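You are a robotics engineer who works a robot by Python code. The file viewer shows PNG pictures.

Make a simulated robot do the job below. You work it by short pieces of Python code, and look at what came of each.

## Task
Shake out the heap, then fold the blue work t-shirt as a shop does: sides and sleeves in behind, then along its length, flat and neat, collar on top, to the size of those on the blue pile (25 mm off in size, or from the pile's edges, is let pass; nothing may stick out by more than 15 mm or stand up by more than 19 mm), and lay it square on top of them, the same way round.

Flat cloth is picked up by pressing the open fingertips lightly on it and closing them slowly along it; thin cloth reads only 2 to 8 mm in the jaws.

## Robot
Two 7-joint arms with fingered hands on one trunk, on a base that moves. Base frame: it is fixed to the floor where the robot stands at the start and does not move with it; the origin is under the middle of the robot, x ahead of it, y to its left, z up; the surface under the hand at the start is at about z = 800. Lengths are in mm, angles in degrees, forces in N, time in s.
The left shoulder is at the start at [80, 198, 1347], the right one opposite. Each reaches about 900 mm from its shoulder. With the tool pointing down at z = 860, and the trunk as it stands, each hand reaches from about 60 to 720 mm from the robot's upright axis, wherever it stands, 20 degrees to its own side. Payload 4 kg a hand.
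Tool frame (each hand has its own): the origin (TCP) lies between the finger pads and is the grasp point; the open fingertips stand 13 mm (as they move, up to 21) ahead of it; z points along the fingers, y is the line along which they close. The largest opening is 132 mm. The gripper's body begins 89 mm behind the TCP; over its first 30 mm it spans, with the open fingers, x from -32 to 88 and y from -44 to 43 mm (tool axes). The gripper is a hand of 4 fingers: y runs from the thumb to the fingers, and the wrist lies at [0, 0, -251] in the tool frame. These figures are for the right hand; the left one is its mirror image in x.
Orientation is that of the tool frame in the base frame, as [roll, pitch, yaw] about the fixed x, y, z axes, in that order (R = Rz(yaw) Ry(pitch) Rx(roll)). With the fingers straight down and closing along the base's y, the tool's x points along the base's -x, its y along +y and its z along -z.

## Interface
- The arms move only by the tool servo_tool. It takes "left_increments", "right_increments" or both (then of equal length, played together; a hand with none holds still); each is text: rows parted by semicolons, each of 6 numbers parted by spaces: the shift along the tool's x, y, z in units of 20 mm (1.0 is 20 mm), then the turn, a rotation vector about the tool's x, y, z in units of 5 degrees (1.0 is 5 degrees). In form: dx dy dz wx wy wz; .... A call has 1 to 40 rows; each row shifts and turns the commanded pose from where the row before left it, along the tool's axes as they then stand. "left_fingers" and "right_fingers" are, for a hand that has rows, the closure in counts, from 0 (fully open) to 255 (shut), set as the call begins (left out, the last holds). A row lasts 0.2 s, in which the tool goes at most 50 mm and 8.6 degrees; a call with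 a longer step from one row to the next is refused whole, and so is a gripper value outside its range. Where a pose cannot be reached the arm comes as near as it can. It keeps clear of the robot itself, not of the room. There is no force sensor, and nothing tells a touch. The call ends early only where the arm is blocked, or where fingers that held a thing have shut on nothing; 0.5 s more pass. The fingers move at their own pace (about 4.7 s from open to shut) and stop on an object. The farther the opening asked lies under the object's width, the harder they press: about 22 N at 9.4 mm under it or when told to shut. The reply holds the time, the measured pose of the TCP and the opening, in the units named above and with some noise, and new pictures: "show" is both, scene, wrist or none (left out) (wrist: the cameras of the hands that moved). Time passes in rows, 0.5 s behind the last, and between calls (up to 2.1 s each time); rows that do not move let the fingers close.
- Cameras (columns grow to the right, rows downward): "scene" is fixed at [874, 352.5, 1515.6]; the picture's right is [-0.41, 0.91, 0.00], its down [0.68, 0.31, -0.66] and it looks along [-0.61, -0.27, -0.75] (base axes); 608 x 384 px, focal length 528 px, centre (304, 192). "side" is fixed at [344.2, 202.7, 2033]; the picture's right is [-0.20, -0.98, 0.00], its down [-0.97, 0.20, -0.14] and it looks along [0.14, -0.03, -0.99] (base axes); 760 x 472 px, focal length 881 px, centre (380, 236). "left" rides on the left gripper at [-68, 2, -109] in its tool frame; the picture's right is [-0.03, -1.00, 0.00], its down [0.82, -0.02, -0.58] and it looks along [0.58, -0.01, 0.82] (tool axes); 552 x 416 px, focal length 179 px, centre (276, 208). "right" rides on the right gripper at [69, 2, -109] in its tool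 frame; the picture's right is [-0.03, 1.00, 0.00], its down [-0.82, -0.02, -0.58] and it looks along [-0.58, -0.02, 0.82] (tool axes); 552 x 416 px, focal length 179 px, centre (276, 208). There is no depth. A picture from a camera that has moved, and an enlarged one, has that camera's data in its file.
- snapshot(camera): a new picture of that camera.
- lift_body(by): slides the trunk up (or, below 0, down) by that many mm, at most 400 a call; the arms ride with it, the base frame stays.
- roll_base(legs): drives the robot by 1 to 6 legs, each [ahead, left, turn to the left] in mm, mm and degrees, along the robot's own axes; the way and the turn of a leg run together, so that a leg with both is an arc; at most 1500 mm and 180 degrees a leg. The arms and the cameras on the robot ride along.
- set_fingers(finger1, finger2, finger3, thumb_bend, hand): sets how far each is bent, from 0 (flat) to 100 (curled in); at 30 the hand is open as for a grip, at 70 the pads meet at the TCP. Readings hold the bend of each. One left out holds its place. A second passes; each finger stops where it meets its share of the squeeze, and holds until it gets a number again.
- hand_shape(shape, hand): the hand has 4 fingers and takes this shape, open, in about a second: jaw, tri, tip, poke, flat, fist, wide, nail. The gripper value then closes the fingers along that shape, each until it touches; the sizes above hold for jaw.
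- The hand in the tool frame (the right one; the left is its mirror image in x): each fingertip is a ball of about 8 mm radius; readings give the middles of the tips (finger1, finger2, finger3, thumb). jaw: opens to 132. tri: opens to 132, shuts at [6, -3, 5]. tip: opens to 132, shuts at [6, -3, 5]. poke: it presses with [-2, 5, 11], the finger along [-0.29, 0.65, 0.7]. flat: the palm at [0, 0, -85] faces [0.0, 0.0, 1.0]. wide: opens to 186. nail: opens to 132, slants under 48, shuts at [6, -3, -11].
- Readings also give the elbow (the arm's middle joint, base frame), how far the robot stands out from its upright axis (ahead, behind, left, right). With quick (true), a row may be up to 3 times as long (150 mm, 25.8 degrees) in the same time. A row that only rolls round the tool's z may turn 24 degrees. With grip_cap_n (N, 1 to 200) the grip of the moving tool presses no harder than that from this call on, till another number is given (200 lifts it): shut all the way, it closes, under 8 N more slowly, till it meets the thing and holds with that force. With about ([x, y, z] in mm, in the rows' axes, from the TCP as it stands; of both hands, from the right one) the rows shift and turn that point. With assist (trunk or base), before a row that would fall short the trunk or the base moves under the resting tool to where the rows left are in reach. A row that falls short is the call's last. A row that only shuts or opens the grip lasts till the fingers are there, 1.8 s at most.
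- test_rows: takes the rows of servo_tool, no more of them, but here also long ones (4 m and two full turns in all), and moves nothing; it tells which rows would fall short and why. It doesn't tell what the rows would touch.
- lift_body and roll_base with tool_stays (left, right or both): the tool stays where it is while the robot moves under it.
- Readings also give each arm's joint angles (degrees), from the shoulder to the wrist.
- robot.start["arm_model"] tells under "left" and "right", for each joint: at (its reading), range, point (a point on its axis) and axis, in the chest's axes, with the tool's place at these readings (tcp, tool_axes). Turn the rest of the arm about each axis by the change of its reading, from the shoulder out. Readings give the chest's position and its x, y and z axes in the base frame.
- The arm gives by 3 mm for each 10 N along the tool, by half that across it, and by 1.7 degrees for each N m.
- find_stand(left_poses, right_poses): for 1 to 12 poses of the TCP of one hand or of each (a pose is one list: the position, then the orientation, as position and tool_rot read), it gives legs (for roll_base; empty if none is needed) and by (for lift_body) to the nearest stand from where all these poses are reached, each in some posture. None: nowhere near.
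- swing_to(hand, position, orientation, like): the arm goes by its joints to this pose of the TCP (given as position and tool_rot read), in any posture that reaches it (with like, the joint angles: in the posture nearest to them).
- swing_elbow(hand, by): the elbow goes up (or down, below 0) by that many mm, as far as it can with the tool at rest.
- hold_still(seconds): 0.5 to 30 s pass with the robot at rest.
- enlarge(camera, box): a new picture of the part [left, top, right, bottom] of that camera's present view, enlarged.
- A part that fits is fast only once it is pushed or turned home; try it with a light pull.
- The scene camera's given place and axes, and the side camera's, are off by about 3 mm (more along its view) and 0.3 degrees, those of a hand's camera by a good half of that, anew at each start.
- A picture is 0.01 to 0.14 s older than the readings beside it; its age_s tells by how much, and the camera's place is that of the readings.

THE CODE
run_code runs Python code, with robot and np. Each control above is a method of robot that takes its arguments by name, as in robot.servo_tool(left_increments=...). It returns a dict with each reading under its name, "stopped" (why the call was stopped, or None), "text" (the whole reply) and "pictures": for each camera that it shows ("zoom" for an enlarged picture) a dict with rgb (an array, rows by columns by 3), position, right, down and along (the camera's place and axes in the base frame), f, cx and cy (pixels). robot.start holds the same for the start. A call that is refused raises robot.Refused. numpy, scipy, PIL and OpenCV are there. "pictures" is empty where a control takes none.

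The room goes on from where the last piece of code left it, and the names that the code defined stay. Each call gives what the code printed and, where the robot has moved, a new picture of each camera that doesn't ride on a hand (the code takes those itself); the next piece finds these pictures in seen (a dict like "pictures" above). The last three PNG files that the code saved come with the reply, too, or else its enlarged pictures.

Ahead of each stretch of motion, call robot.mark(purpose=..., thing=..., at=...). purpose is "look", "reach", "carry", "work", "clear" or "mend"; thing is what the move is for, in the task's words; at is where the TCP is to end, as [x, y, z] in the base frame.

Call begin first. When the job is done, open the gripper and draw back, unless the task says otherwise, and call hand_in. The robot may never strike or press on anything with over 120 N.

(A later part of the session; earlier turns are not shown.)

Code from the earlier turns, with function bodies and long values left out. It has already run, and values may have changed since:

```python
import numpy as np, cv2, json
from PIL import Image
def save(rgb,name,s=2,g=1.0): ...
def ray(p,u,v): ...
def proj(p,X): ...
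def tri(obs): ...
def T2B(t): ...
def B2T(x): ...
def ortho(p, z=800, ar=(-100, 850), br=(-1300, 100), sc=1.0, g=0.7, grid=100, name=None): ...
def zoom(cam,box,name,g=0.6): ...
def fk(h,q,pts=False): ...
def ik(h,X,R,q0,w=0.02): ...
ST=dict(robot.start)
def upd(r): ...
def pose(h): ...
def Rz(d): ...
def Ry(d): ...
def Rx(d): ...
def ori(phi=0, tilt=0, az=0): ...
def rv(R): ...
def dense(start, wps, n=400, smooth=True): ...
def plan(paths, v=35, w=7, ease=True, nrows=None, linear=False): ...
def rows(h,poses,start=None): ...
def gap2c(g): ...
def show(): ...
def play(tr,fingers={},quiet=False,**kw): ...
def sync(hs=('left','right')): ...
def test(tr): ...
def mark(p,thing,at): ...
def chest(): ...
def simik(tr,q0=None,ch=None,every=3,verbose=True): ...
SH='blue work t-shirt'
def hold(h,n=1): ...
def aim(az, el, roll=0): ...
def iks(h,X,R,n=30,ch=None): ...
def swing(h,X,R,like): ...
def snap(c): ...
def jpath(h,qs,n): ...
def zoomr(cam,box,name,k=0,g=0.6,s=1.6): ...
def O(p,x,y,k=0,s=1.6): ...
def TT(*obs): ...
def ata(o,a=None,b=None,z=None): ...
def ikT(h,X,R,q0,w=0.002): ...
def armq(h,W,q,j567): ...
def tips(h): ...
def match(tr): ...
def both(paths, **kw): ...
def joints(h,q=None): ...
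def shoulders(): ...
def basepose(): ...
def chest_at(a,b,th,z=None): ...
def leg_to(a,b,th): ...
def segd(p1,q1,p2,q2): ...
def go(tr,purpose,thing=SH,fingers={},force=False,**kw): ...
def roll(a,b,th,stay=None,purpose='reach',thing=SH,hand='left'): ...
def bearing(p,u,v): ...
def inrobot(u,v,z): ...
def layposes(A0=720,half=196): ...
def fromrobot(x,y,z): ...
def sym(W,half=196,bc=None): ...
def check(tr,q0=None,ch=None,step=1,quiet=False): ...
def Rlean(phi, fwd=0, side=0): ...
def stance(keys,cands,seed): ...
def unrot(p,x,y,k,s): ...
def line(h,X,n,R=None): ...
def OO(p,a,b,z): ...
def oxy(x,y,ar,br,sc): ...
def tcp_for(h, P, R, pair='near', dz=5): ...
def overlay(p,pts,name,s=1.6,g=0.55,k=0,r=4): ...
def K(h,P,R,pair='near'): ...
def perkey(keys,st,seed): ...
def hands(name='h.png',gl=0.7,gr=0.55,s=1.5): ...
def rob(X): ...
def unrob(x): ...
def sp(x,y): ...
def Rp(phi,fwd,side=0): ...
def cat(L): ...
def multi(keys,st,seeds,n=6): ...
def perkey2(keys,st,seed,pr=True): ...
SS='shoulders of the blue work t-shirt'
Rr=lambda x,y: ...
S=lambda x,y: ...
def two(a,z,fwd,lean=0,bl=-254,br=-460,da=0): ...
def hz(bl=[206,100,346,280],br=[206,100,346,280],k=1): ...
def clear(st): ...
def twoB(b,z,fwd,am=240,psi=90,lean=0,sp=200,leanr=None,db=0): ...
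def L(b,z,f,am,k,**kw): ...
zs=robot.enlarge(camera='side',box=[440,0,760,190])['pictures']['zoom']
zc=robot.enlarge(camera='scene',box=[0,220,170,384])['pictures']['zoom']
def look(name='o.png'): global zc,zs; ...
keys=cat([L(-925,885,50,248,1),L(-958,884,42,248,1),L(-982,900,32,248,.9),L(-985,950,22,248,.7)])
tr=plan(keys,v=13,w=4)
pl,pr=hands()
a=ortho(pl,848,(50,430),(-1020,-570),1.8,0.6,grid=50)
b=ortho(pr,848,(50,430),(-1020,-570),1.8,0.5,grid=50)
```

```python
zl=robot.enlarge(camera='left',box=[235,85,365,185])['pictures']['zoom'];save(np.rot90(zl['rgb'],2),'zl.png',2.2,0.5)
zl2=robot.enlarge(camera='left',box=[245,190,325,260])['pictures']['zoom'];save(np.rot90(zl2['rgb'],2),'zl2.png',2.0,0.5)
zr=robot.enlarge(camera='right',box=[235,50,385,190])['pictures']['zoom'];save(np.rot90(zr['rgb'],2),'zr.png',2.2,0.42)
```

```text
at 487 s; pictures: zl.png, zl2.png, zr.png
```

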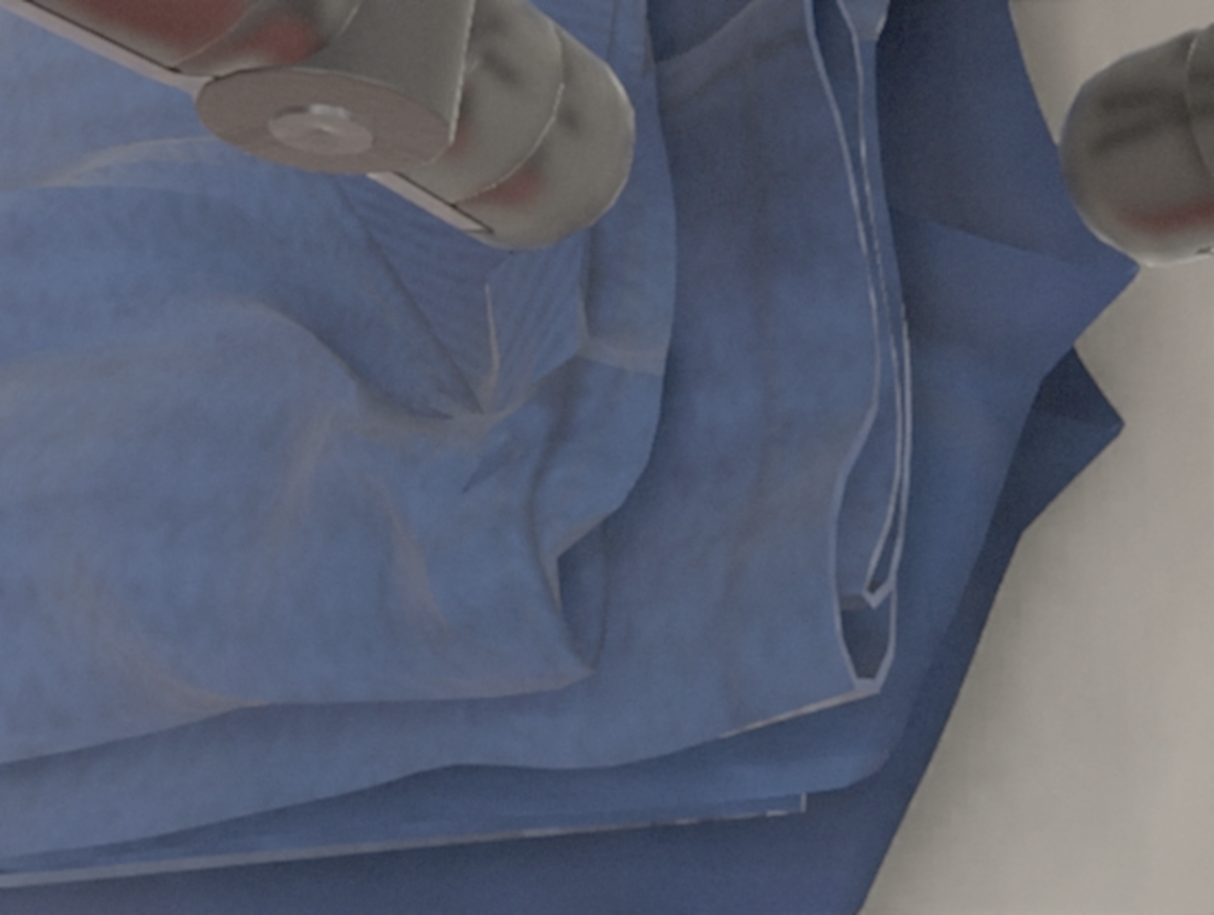

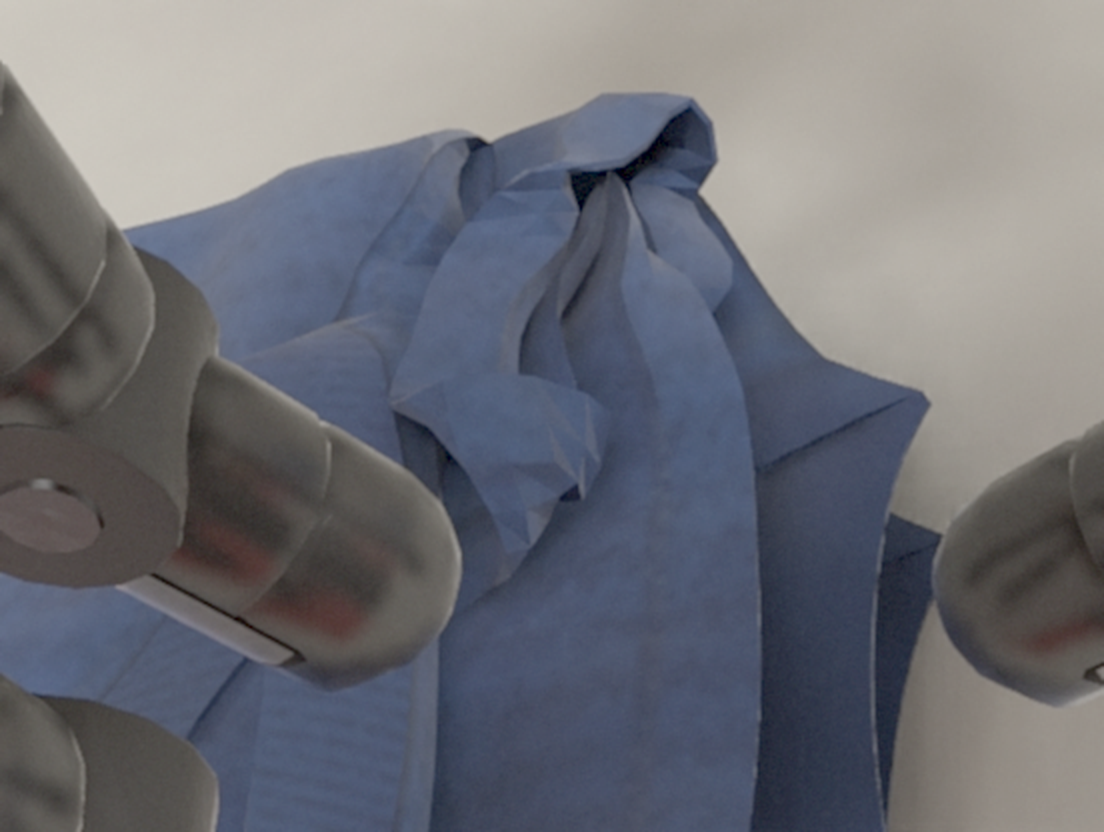

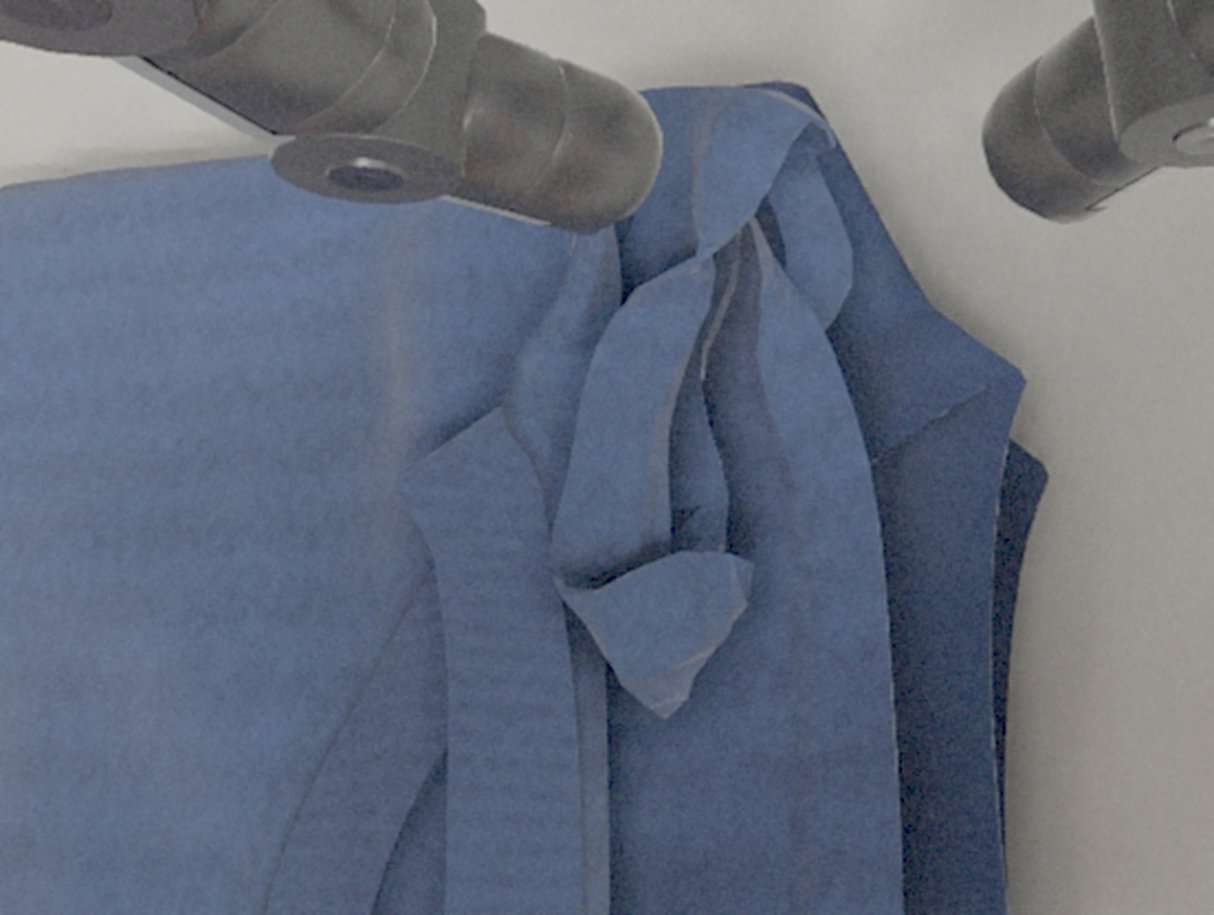

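```python
def OL2(x,y): return O(zl2,x,y,2,2.0)
def OR(x,y): return O(zr,x,y,2,2.2)
def OL(x,y): return O(zl,x,y,2,2.2)
for n,a,b in[('pile collar tip far',(930,402),(1025,380)),('tri tip',(520,552),(668,717)),('tri left',(392,405),(556,580)),('tri right',(603,408),(752,563)),('hem loop pt',(497,187),(700,258)),('hem corner',(712,130),(830,135)),('collar base',(370,318),(505,405)),('hem edge kink',(650,252),(785,275)),('hem lobe',(715,315),(828,330))]:
    print(n,TT(OL2(*a),OR(*b)))
zs=robot.enlarge(camera='side',box=[540,0,760,140])['pictures']['zoom'];save(zs['rgb'],'s.png',1.6,0.42)
zl3=robot.enlarge(camera='left',box=[330,60,500,200])['pictures']['zoom'];save(np.rot90(zl3['rgb'],2),'zl.png',2.2,0.5)
zc=robot.enlarge(camera='scene',box=[0,240,120,330])['pictures']['zoom'];save(zc['rgb'],'c.png',1.6,0.42)
```

```text
pile collar tip far (array([ 324.7, -975.2,  821.1]), [[5.8, -0.5], [-4.5, 0.3]])
tri tip (array([ 275.2, -923.1,  858. ]), [[9.5, 1.1], [-7.9, 0.4]])
tri left (array([ 293.4, -910.5,  874.6]), [[6.0, 1.1], [-5.1, 0.3]])
tri right (array([ 295. , -937.7,  862. ]), [[5.1, 0.4], [-4.2, 0.3]])
hem loop pt (array([ 341.2, -926.4,  871.2]), [[-9.8, -0.5], [7.9, -0.3]])
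hem corner (array([ 364.9, -950.9,  856.2]), [[6.0, 0.2], [-4.7, 0.2]])
collar base (array([ 319.1, -900.2,  873.9]), [[14.6, 3.3], [-12.3, -0.2]])
hem edge kink (array([ 340.9, -939.9,  853.3]), [[5.1, 0.3], [-4.0, 0.2]])
hem lobe (array([ 332.2, -946.2,  844.8]), [[9.6, 0.3], [-7.5, 0.2]])
at 487 s; pictures: s.png, zl.png, c.png
```

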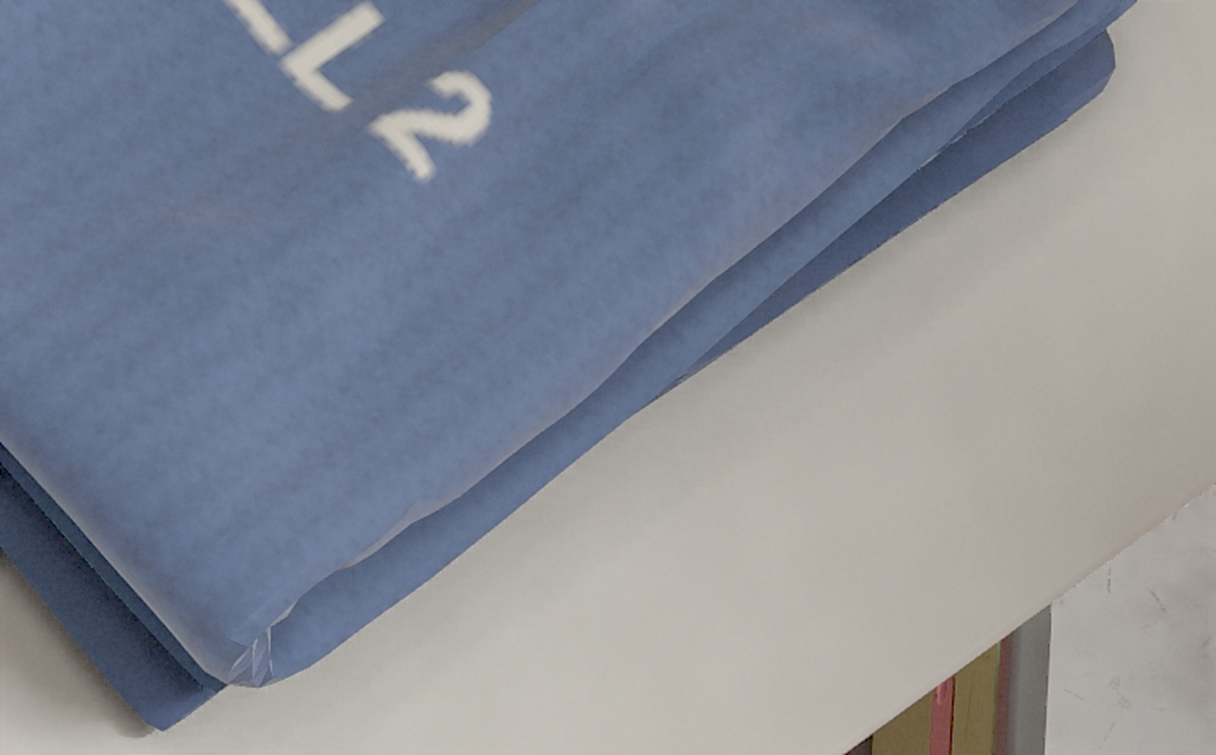

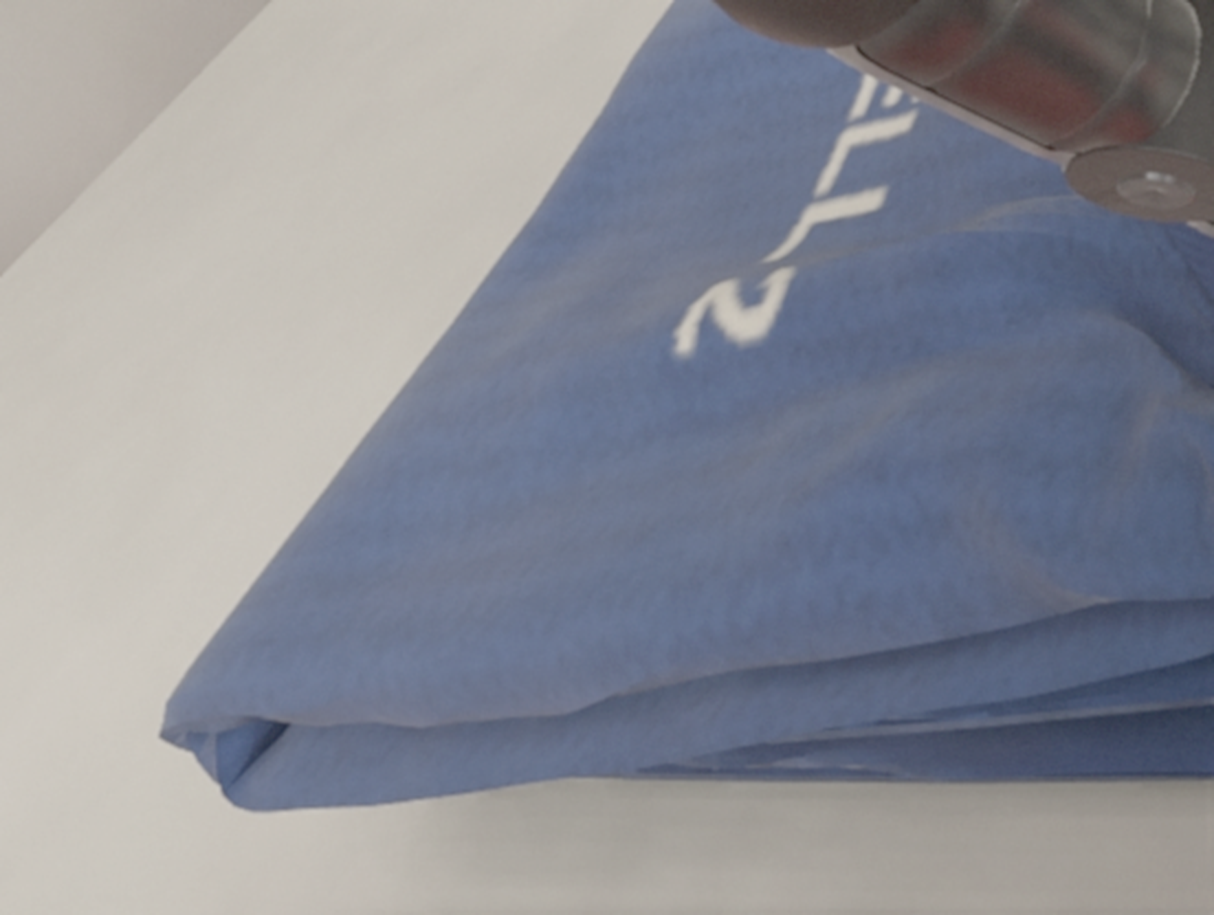

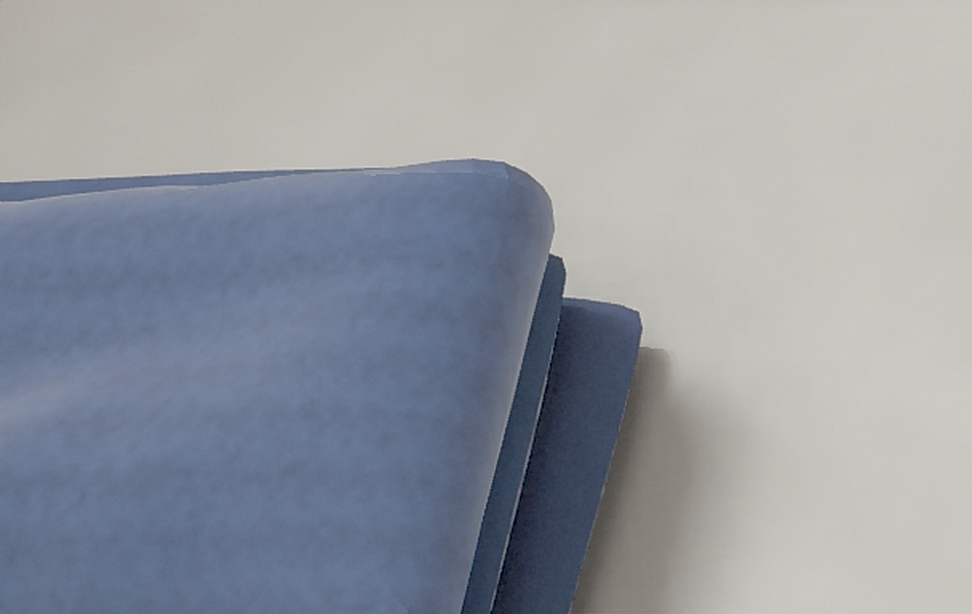

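```python
def O3(x,y): return O(zl3,x,y,2,2.2)
for n,a,b in[('2 foot',(425,178),(683,355)),('2 heel',(372,128),(718,281)),('2 top',(487,128),(752,345)),('L2 top',(378,15),(885,197)),('L2 heel',(285,62),(803,207)),('fold corner',(235,660),(162,737)),('bottom corner',(280,680),(245,808))]:
    print(n,TT(O(zs,*a),O3(*b)))
pr=snap('right');zr2=robot.enlarge(camera='right',box=[380,0,520,130])['pictures']['zoom'];save(np.rot90(zr2['rgb'],2),'zr.png',2,0.42)
print('hem L corner',[ata(OL(875,685),z=z).round() for z in(838,845,852)])
print('shoulder L corner',[ata(OL(593,670),z=z).round() for z in(848,856,864)])
print('collar L base',[ata(OL(488,412),z=z).round() for z in(855,862,870)])
print('collar L ridge',[ata(OL(670,330),z=z).round() for z in(855,862,870)])
```

```text
2 foot (array([ 178.7, -742.6,  868.4]), [[-1.4, -4.0], [1.5, -3.5]])
2 heel (array([ 197.7, -740.3,  867.9]), [[-1.5, -5.0], [1.7, -4.0]])
2 top (array([ 179.3, -763.8,  867.7]), [[-0.7, -2.0], [0.8, -1.8]])
L2 top (array([ 223.7, -767. ,  854. ]), [[-1.2, -5.6], [1.5, -4.0]])
L2 heel (array([ 226.6, -738.5,  855.3]), [[-0.9, -3.5], [1.0, -2.5]])
fold corner (array([ 107.6, -626.4,  864.6]), [[-3.3, -5.1], [3.8, -6.1]])
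bottom corner (array([  97.4, -638.7,  846.9]), [[-2.2, -3.2], [2.4, -4.1]])
hem L corner [array([ 123., -949.,  838.]), array([ 122., -952.,  845.]), array([ 120., -954.,  852.])]
shoulder L corner [array([ 125., -916.,  848.]), array([ 123., -920.,  856.]), array([ 120., -925.,  864.])]
collar L base [array([ 157., -899.,  855.]), array([ 153., -904.,  862.]), array([ 149., -909.,  870.])]
collar L ridge [array([ 164., -926.,  855.]), array([ 161., -929.,  862.]), array([ 156., -934.,  870.])]
at 487 s; pictures: zr.png
```

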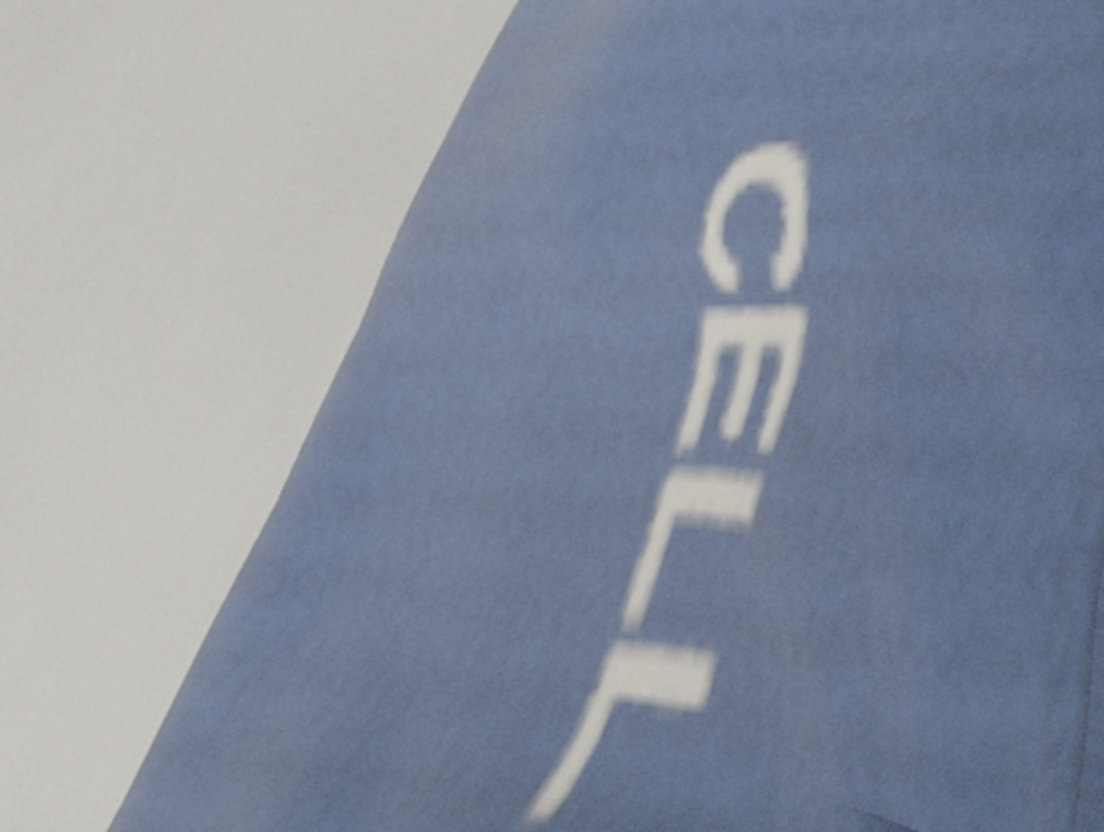

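```python
def TP(h,P,fwd,lean,g,side=+1,psi=90):
    # pose so that the middle of the tips on the +b (side=1) or -b (side=-1) side is at P
    R=Rz(psi)@Rp(90 if h=='left' else -90,fwd,-lean if h=='left' else lean)
    c=R[:,1]*np.sign(R[:,1]@(Rz(psi)@np.array([1,0,0.3])))
    return (np.array(P,float)-side*(g/2+8)*c-5*R[:,2],R)
def TP2(Pl,Pr,fwd,g,ll=7,lr=3,side=1): return {'left':TP('left',Pl,fwd,ll,g,side),'right':TP('right',Pr,fwd,lr,g,side)}
bp=basepose();q0={h:np.array(ST[h+'_joint angles']) for h in('left','right')}
keys=cat([TP2((155,-900,935),(332,-900,935),2,32),TP2((158,-875,872),(325,-866,874),-14,32),TP2((158,-925,864),(325,-920,866),-14,32),TP2((158,-965,858),(325,-960,858),-14,32)])
perkey2(keys,(round(bp[0]),round(bp[1]),48.2,1359),q0)
keys=cat([TP2((153,-925,945),(338,-925,945),8,32),TP2((157,-880,905),(328,-872,905),-10,32),TP2((158,-876,875),(325,-866,876),-14,32)])
tr=plan(keys,v=16,w=5)
r=go(tr,'reach','collar of the blue work t-shirt')
print(tips('left'),tips('right'))
zl,zr=hz([170,60,390,260],[170,60,390,260],2)
```

```text
(-161, -1262, 48.2, 1359) 175/0/242/30/-17 168/0/240/41/-4 167/0/239/31/-11 166/0/242/27/-15 [ -28.  -15.   60.   52.   55. -118.  -68.] [  -6.   16.   37.   41.   45. -137.   15.]
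left end q [ -16.   -6.   59.   45.   59. -123.  -76.] {'err': 0, 'j2': -27, 'marg': 36, 'wb': -838, 'zmin': 1128, 'body': 237}
right end q [ -12.   46.   16.   22.   37. -121.   12.] {'err': 0, 'j2': -11, 'marg': 30, 'wb': -827, 'zmin': 1104, 'body': 227}
arms apart 165 OK
t 490.7 rows 11
left [ 157.9 -899.9  885.8] err [ 0.5 -1.8  0.2] 0.3 deg gap 32.8 q [-17.0, -8.0, 60.8, 45.6, 58.1, -123.0, -75.5]
right [ 325.1 -889.7  886.5] err [-0.1 -1.6 -0.2] 0.1 deg gap 32.4 q [-11.6, 42.4, 21.1, 21.8, 37.9, -122.5, 12.5]
[[ 140.4 -924.8  884.6]
 [ 176.1 -923.4  888.7]
 [ 175.9 -877.   877.6]
 [ 139.6 -877.6  873.4]] [[ 307.  -867.7  876.2]
 [ 343.1 -867.6  874.4]
 [ 342.7 -914.9  886.9]
 [ 306.8 -914.5  888.2]]
at 491 s; pictures: scene, side, hz.png
```

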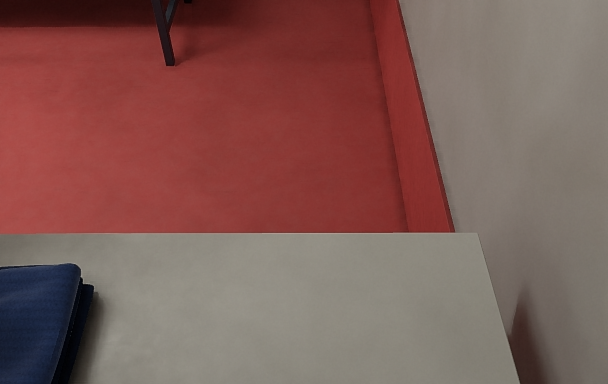

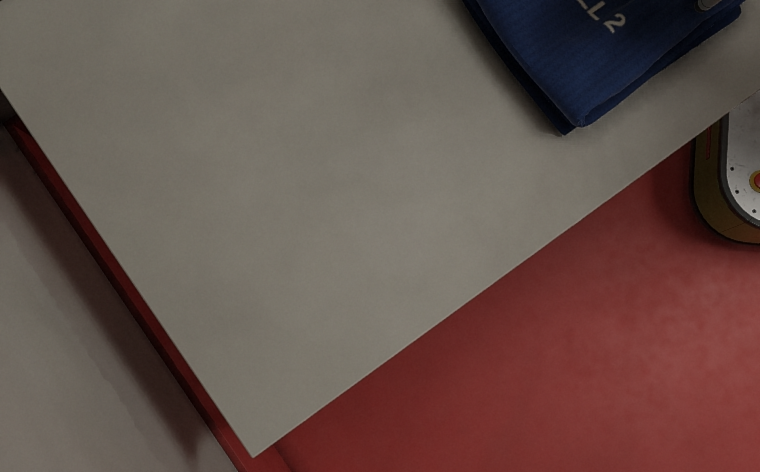

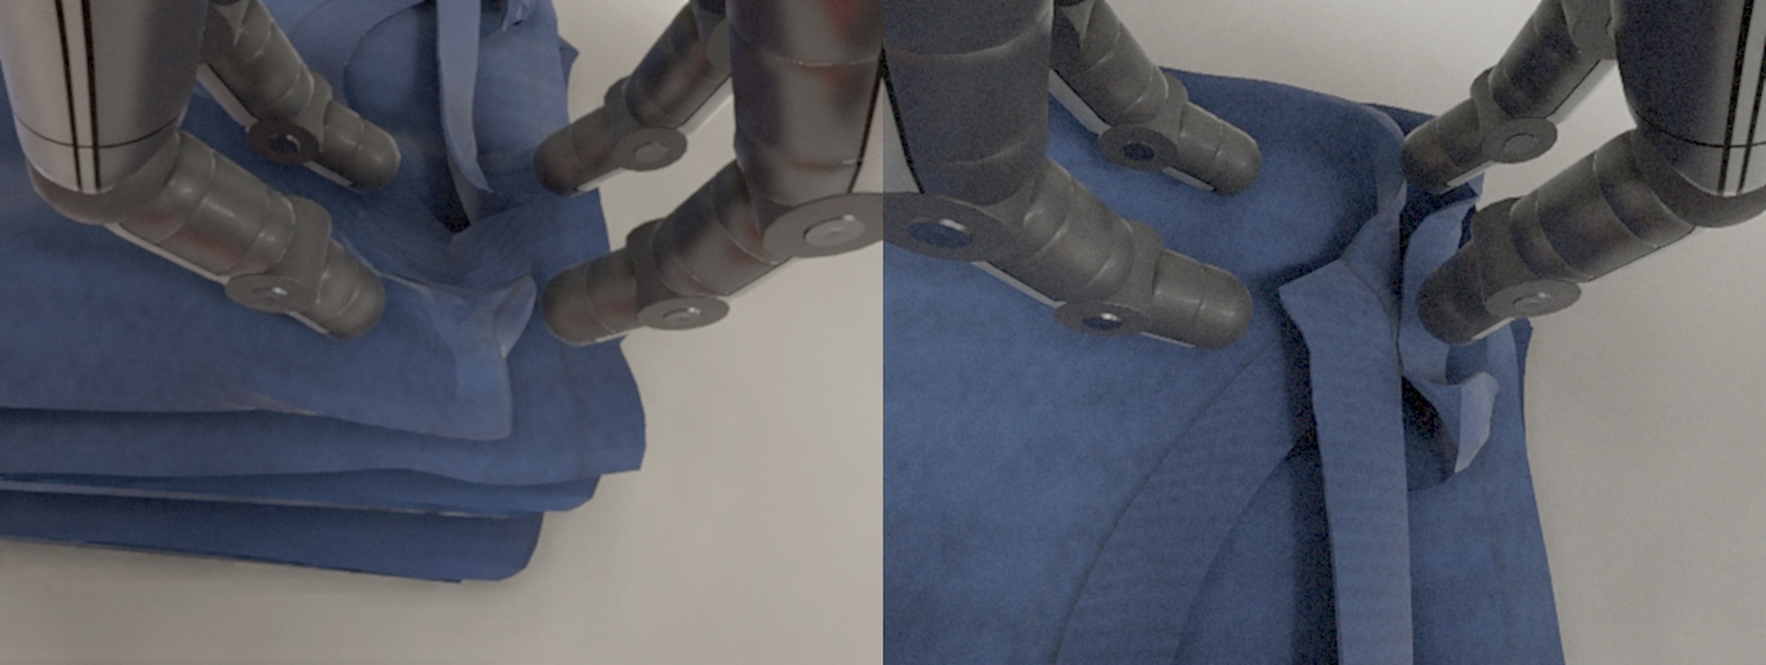

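```python
def oldz(p,box,x,y,s):
    sc=min(552/(box[2]-box[0]),416/(box[3]-box[1]));u=552-x/s;v=416-y/s
    return (p,(box[0]+box[2])/2+(u-276)/sc,(box[1]+box[3])/2+(v-208)/sc)
def NL(x,y): return O(zl,x,y,2,1.6)
def NR(x,y): return O(zr,x-883,y,2,1.6)
oR=lambda x,y:oldz(pr,[235,50,385,190],x,y,2.2)
oL=lambda x,y:oldz(pl,[235,85,365,185],x,y,2.2)
for n,a,b in[('R collar tip',(400,485),(1282,288)),('R collar base',(505,405),(1342,258)),('R band cross',(445,755),(1315,430)),('tri left',(556,580),(1402,375)),('tri tip',(668,717),(1458,472)),('tri right',(752,563),(1495,378)),('hem loop',(700,258),(1470,203))]:
    print(n,TT(oR(*a),NR(*b)))
for n,a,b in[('L sh corner',(593,670),(508,437)),('L hem corner',(875,690),(640,470)),('L notch',(555,560),(505,358)),('L collar base',(665,360),(532,278))]:
    print(n,TT(oL(*a),NL(*b)))
z1=robot.enlarge(camera='left',box=[215,130,315,290])['pictures']['zoom'];save(np.rot90(z1['rgb'],2),'zl.png',2.2,0.5)
z2=robot.enlarge(camera='right',box=[220,100,320,250])['pictures']['zoom'];save(np.rot90(z2['rgb'],2),'zr.png',2.2,0.42)
```

```text
R collar tip (array([ 308.5, -879.5,  879.8]), [[0.2, 0.7], [-0.4, -2.1]])
R collar base (array([ 319.9, -894.2,  873.4]), [[0.1, 0.2], [-0.1, -0.4]])
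R band cross (array([ 277.2, -888.9,  873.4]), [[0.7, 7.2], [-4.3, -21.0]])
tri left (array([ 294. , -906.9,  872.4]), [[0.1, 0.6], [-0.3, -1.4]])
tri tip (array([ 276.1, -922. ,  861.8]), [[0.1, 1.0], [-0.6, -2.6]])
tri right (array([ 296.3, -935.1,  860.7]), [[0.3, 1.4], [-0.9, -3.3]])
hem loop (array([ 340.3, -930.1,  871.4]), [[-0.2, -0.4], [0.2, 1.2]])
L sh corner (array([ 122. , -920.7,  856.7]), [[-0.0, -0.4], [-0.0, 1.3]])
L hem corner (array([ 119.3, -954. ,  851.4]), [[-0.0, 0.1], [-0.1, -0.3]])
L notch (array([ 134. , -917.9,  864.8]), [[0.2, 1.5], [-0.1, -4.4]])
L collar base (array([ 159.1, -927.5,  860.2]), [[0.3, 1.2], [-0.2, -3.6]])
at 491 s; pictures: zl.png, zr.png
```

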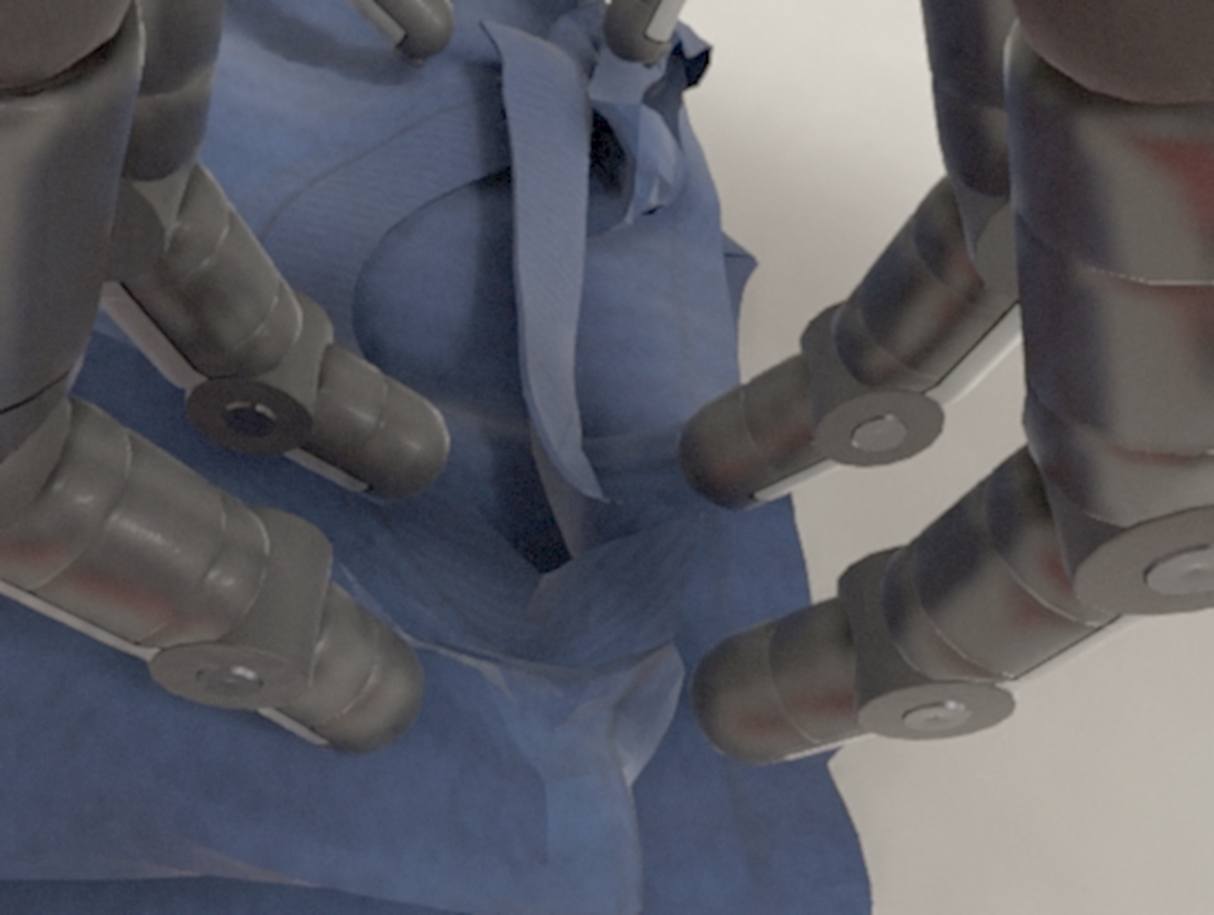

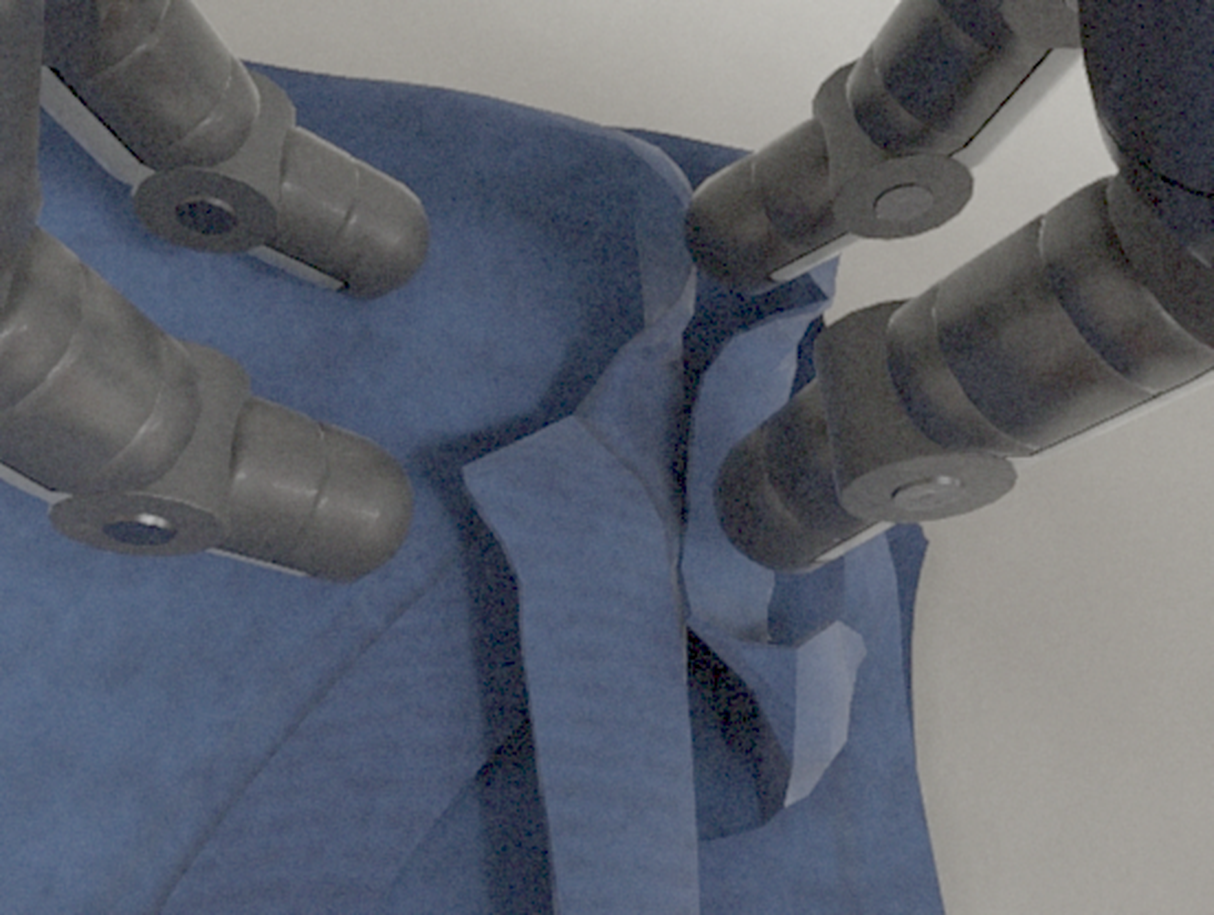

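```python
SC='collar of the blue work t-shirt'
keys=cat([TP2((158,-885,869),(325,-875,868),-14,32),TP2((158,-900,866),(325,-895,866),-14,32),TP2((158,-925,863),(324,-920,864),-14,32),TP2((158,-945,862),(323,-945,858),-14,32),TP2((158,-965,866),(323,-968,857),-14,32),TP2((158,-975,895),(325,-978,892),-12,32)])
tr=plan(keys,v=8,w=5)
r=go(tr,'work',SC)
print(tips('left'),tips('right'))
pl,pr=hands()
zl,zr=hz([220,50,470,290],[220,30,470,290],2)
a=ortho(pl,856,(50,430),(-1020,-570),1.8,0.6,grid=50);b=ortho(pr,856,(50,430),(-1020,-570),1.8,0.5,grid=50)
Image.fromarray(np.hstack([a,b])).save('o.png')
```

```text
left end q [ -30.  -21.   69.   54.   57. -123.  -62.] {'err': 0, 'j2': -21, 'marg': 41, 'wb': -839, 'zmin': 1115, 'body': 238}
right end q [  -5.    5.   55.   39.   50. -142.   17.] {'err': 0, 'j2': 5, 'marg': 22, 'wb': -829, 'zmin': 1111, 'body': 255}
arms apart 165 OK
t 495.4 rows 21
left [ 158.2 -999.1  904.5] err [ 0.8 -1.7 -0.3] 0.2 deg gap 33.1 q [-30.2, -19.8, 67.1, 56.0, 57.4, -124.4, -61.2]
right [  325.2 -1002.7   901.3] err [-0.  -2.3 -0.6] 0.1 deg gap 32.4 q [-4.3, 2.5, 59.7, 35.0, 48.1, -138.9, 14.9]
[[  140.7 -1023.9   902.6]
 [  176.5 -1022.7   906.8]
 [  176.2  -976.    896.9]
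 [  139.9  -976.5   892.7]] [[  307.2  -978.9   892.2]
 [  343.1  -980.1   890. ]
 [  342.8 -1027.8   900.7]
 [  306.9 -1027.6   902.1]]
at 495 s; pictures: scene, side, h.png, hz.png, o.png
```

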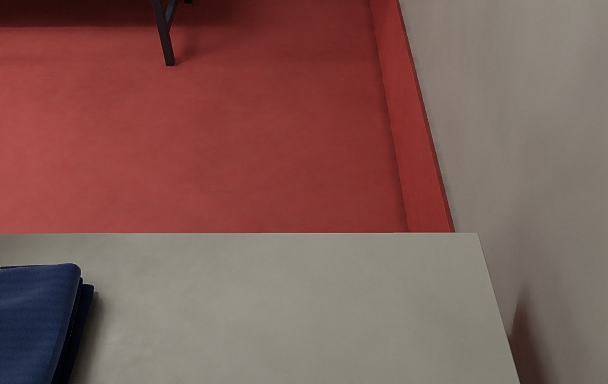

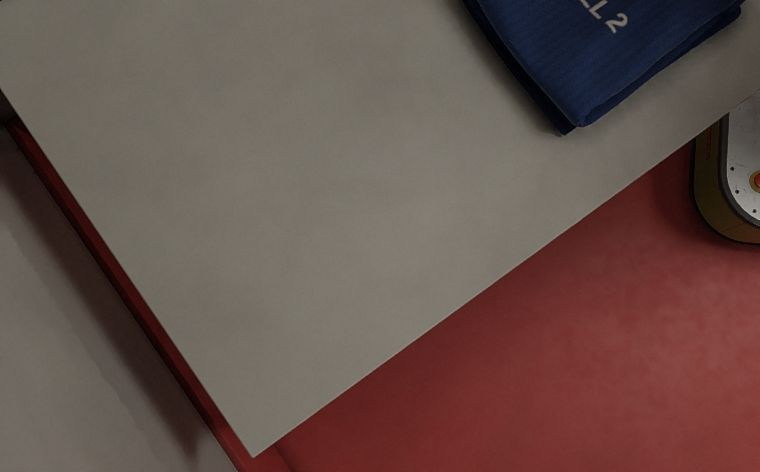

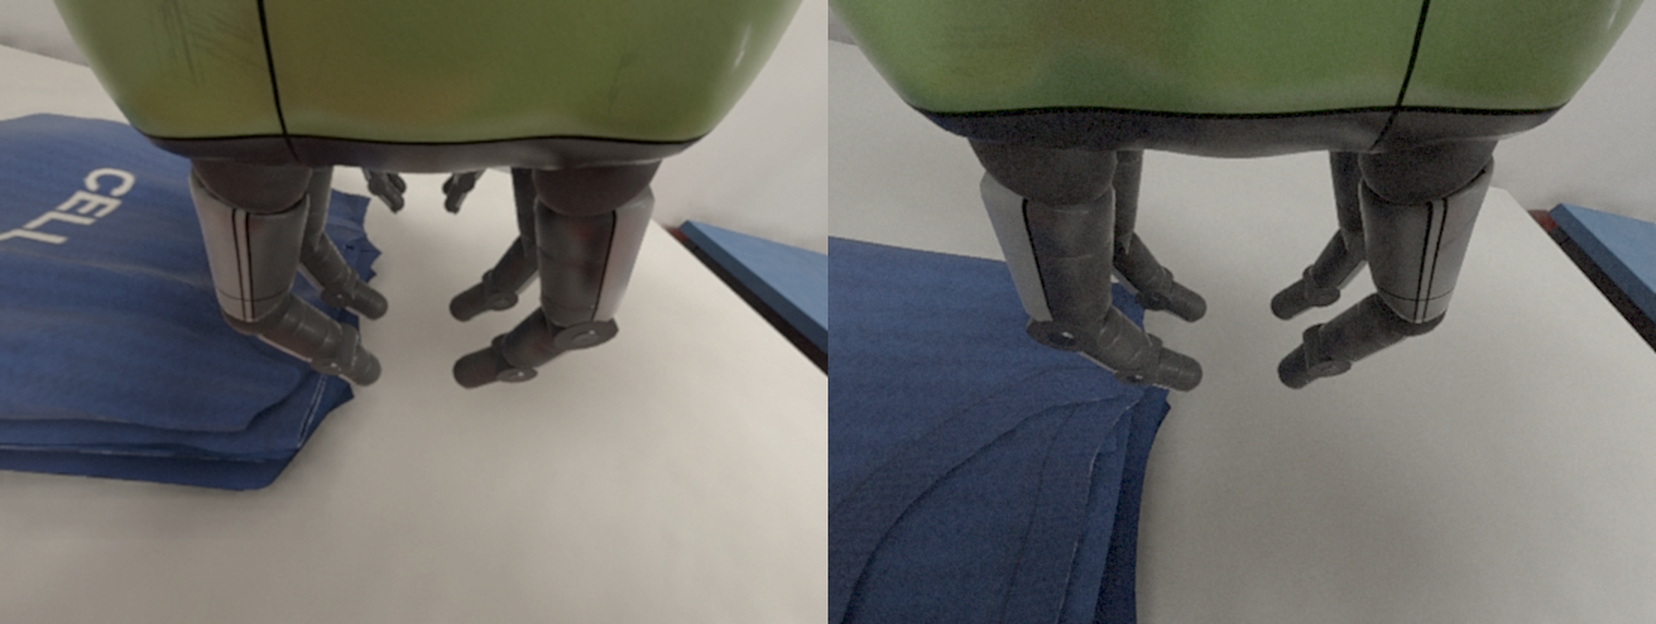

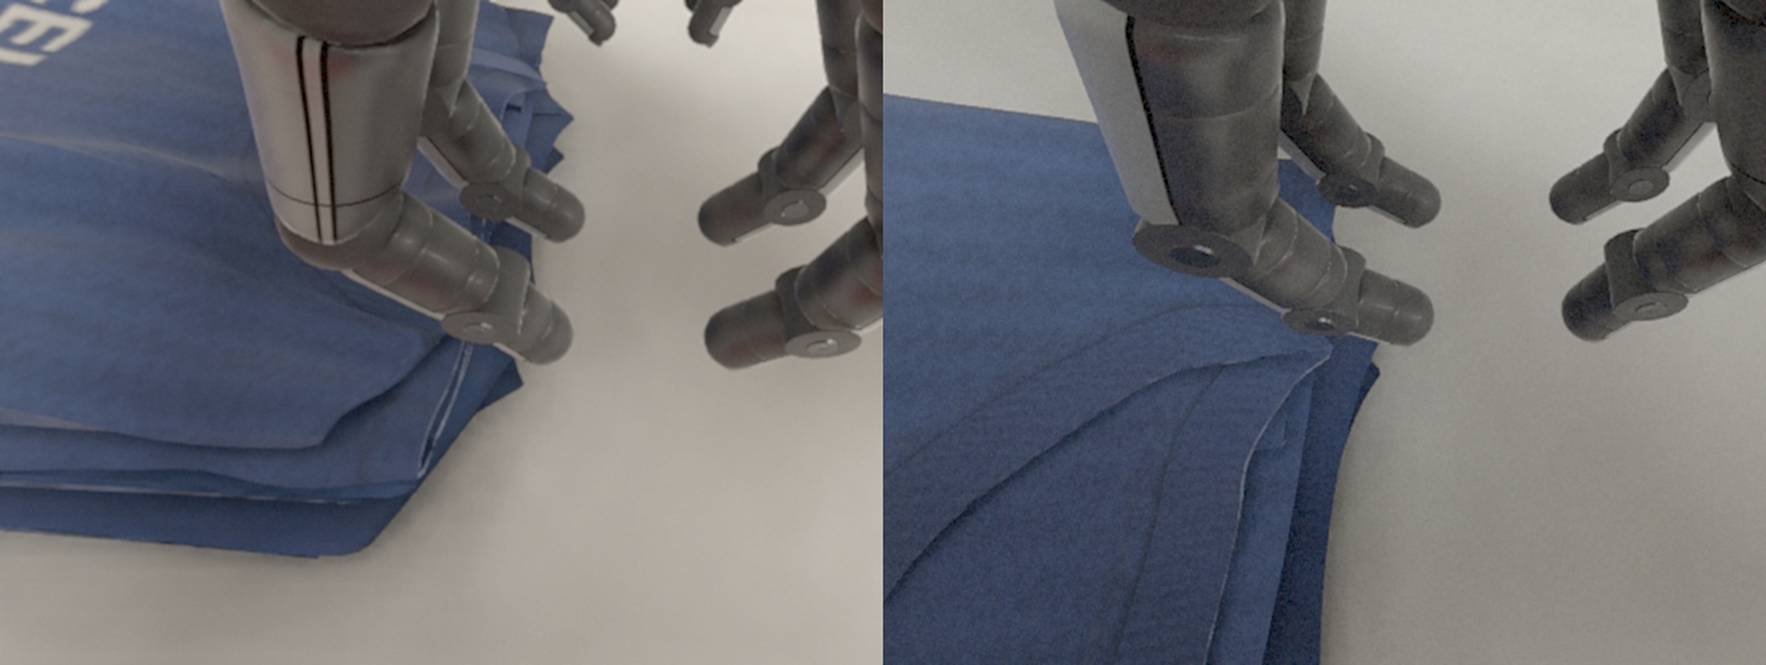

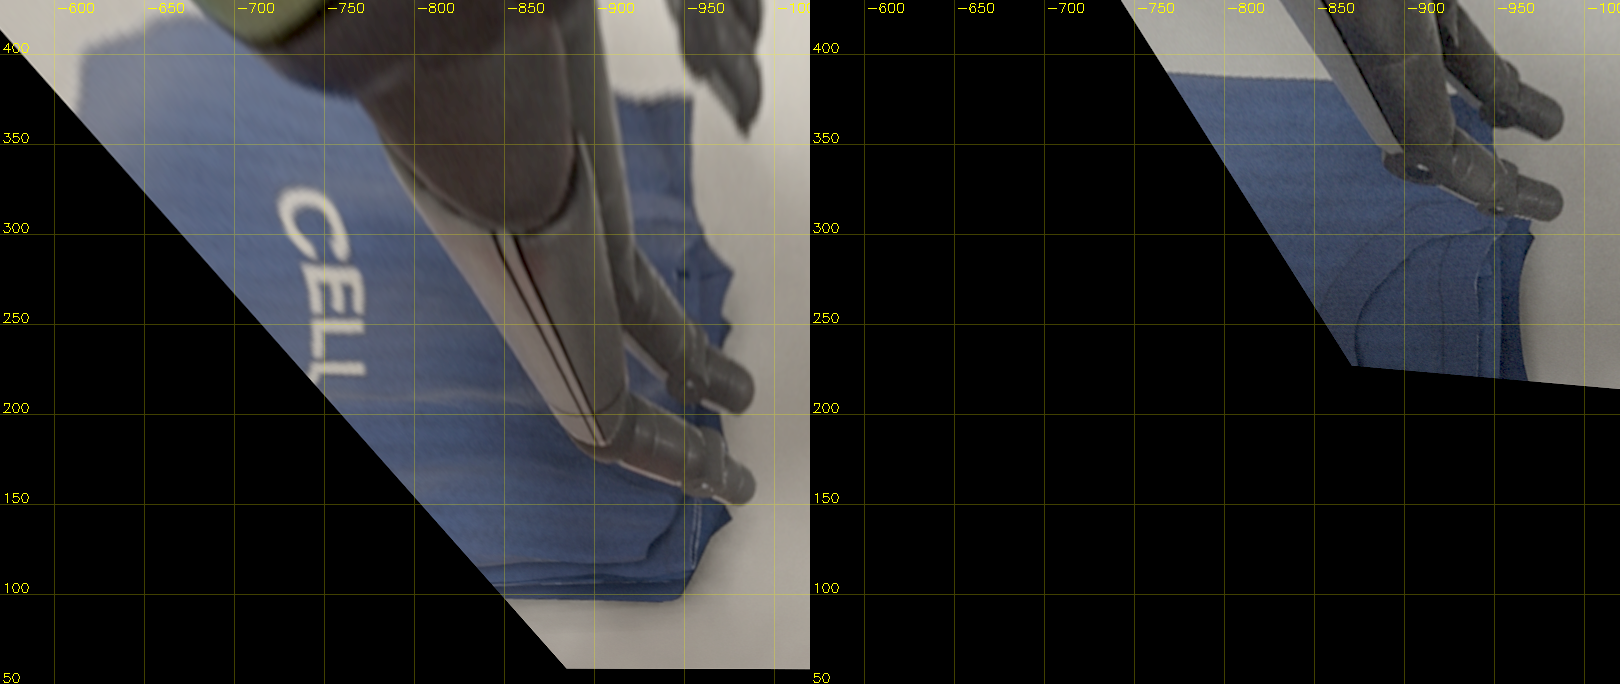

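```python
keys=cat([TP2((156,-945,898),(338,-942,898),-13,32,4,2),TP2((154,-912,885),(343,-907,885),-14,32,2,1)])
tr=plan(keys,v=14,w=5)
r=go(tr,'reach',SS)
print(tips('left'),tips('right'))
pl0,pr0=pl,pr
pl,pr=hands()
zl,zr=hz([160,60,400,290],[160,40,400,270],2)
a=ortho(pl,854,(70,410),(-1000,-800),3,0.55,grid=20);b=ortho(pr,854,(70,410),(-1000,-800),3,0.45,grid=20)
Image.fromarray(np.hstack([a,b])).save('o.png')
```

```text
left end q [ -22.   -8.   62.   45.   61. -130.  -67.] {'err': 0, 'j2': -19, 'marg': 34, 'wb': -873, 'zmin': 1139, 'body': 240}
right end q [  -9.   30.   36.   24.   39. -128.   12.] {'err': 0, 'j2': 5, 'marg': 26, 'wb': -868, 'zmin': 1139, 'body': 256}
arms apart 167 OK
t 497.5 rows 8
left [ 154.6 -935.7  895.5] err [ 0.8 -1.6 -0.2] 0.2 deg gap 33.1 q [-22.1, -8.9, 63.2, 45.4, 60.7, -130.0, -66.2]
right [ 343.1 -930.9  895.5] err [-0.  -1.9 -0.2] 0.3 deg gap 32.4 q [-8.5, 27.0, 38.9, 24.7, 39.3, -128.4, 12.3]
[[ 136.6 -960.2  895.8]
 [ 172.6 -959.5  897. ]
 [ 172.3 -913.2  885.8]
 [ 135.8 -913.1  884.5]] [[ 325.2 -907.5  885.1]
 [ 361.2 -908.6  884.1]
 [ 360.9 -956.   896.3]
 [ 324.9 -955.9  896.5]]
at 497 s; pictures: scene, side, h.png, hz.png, o.png
```

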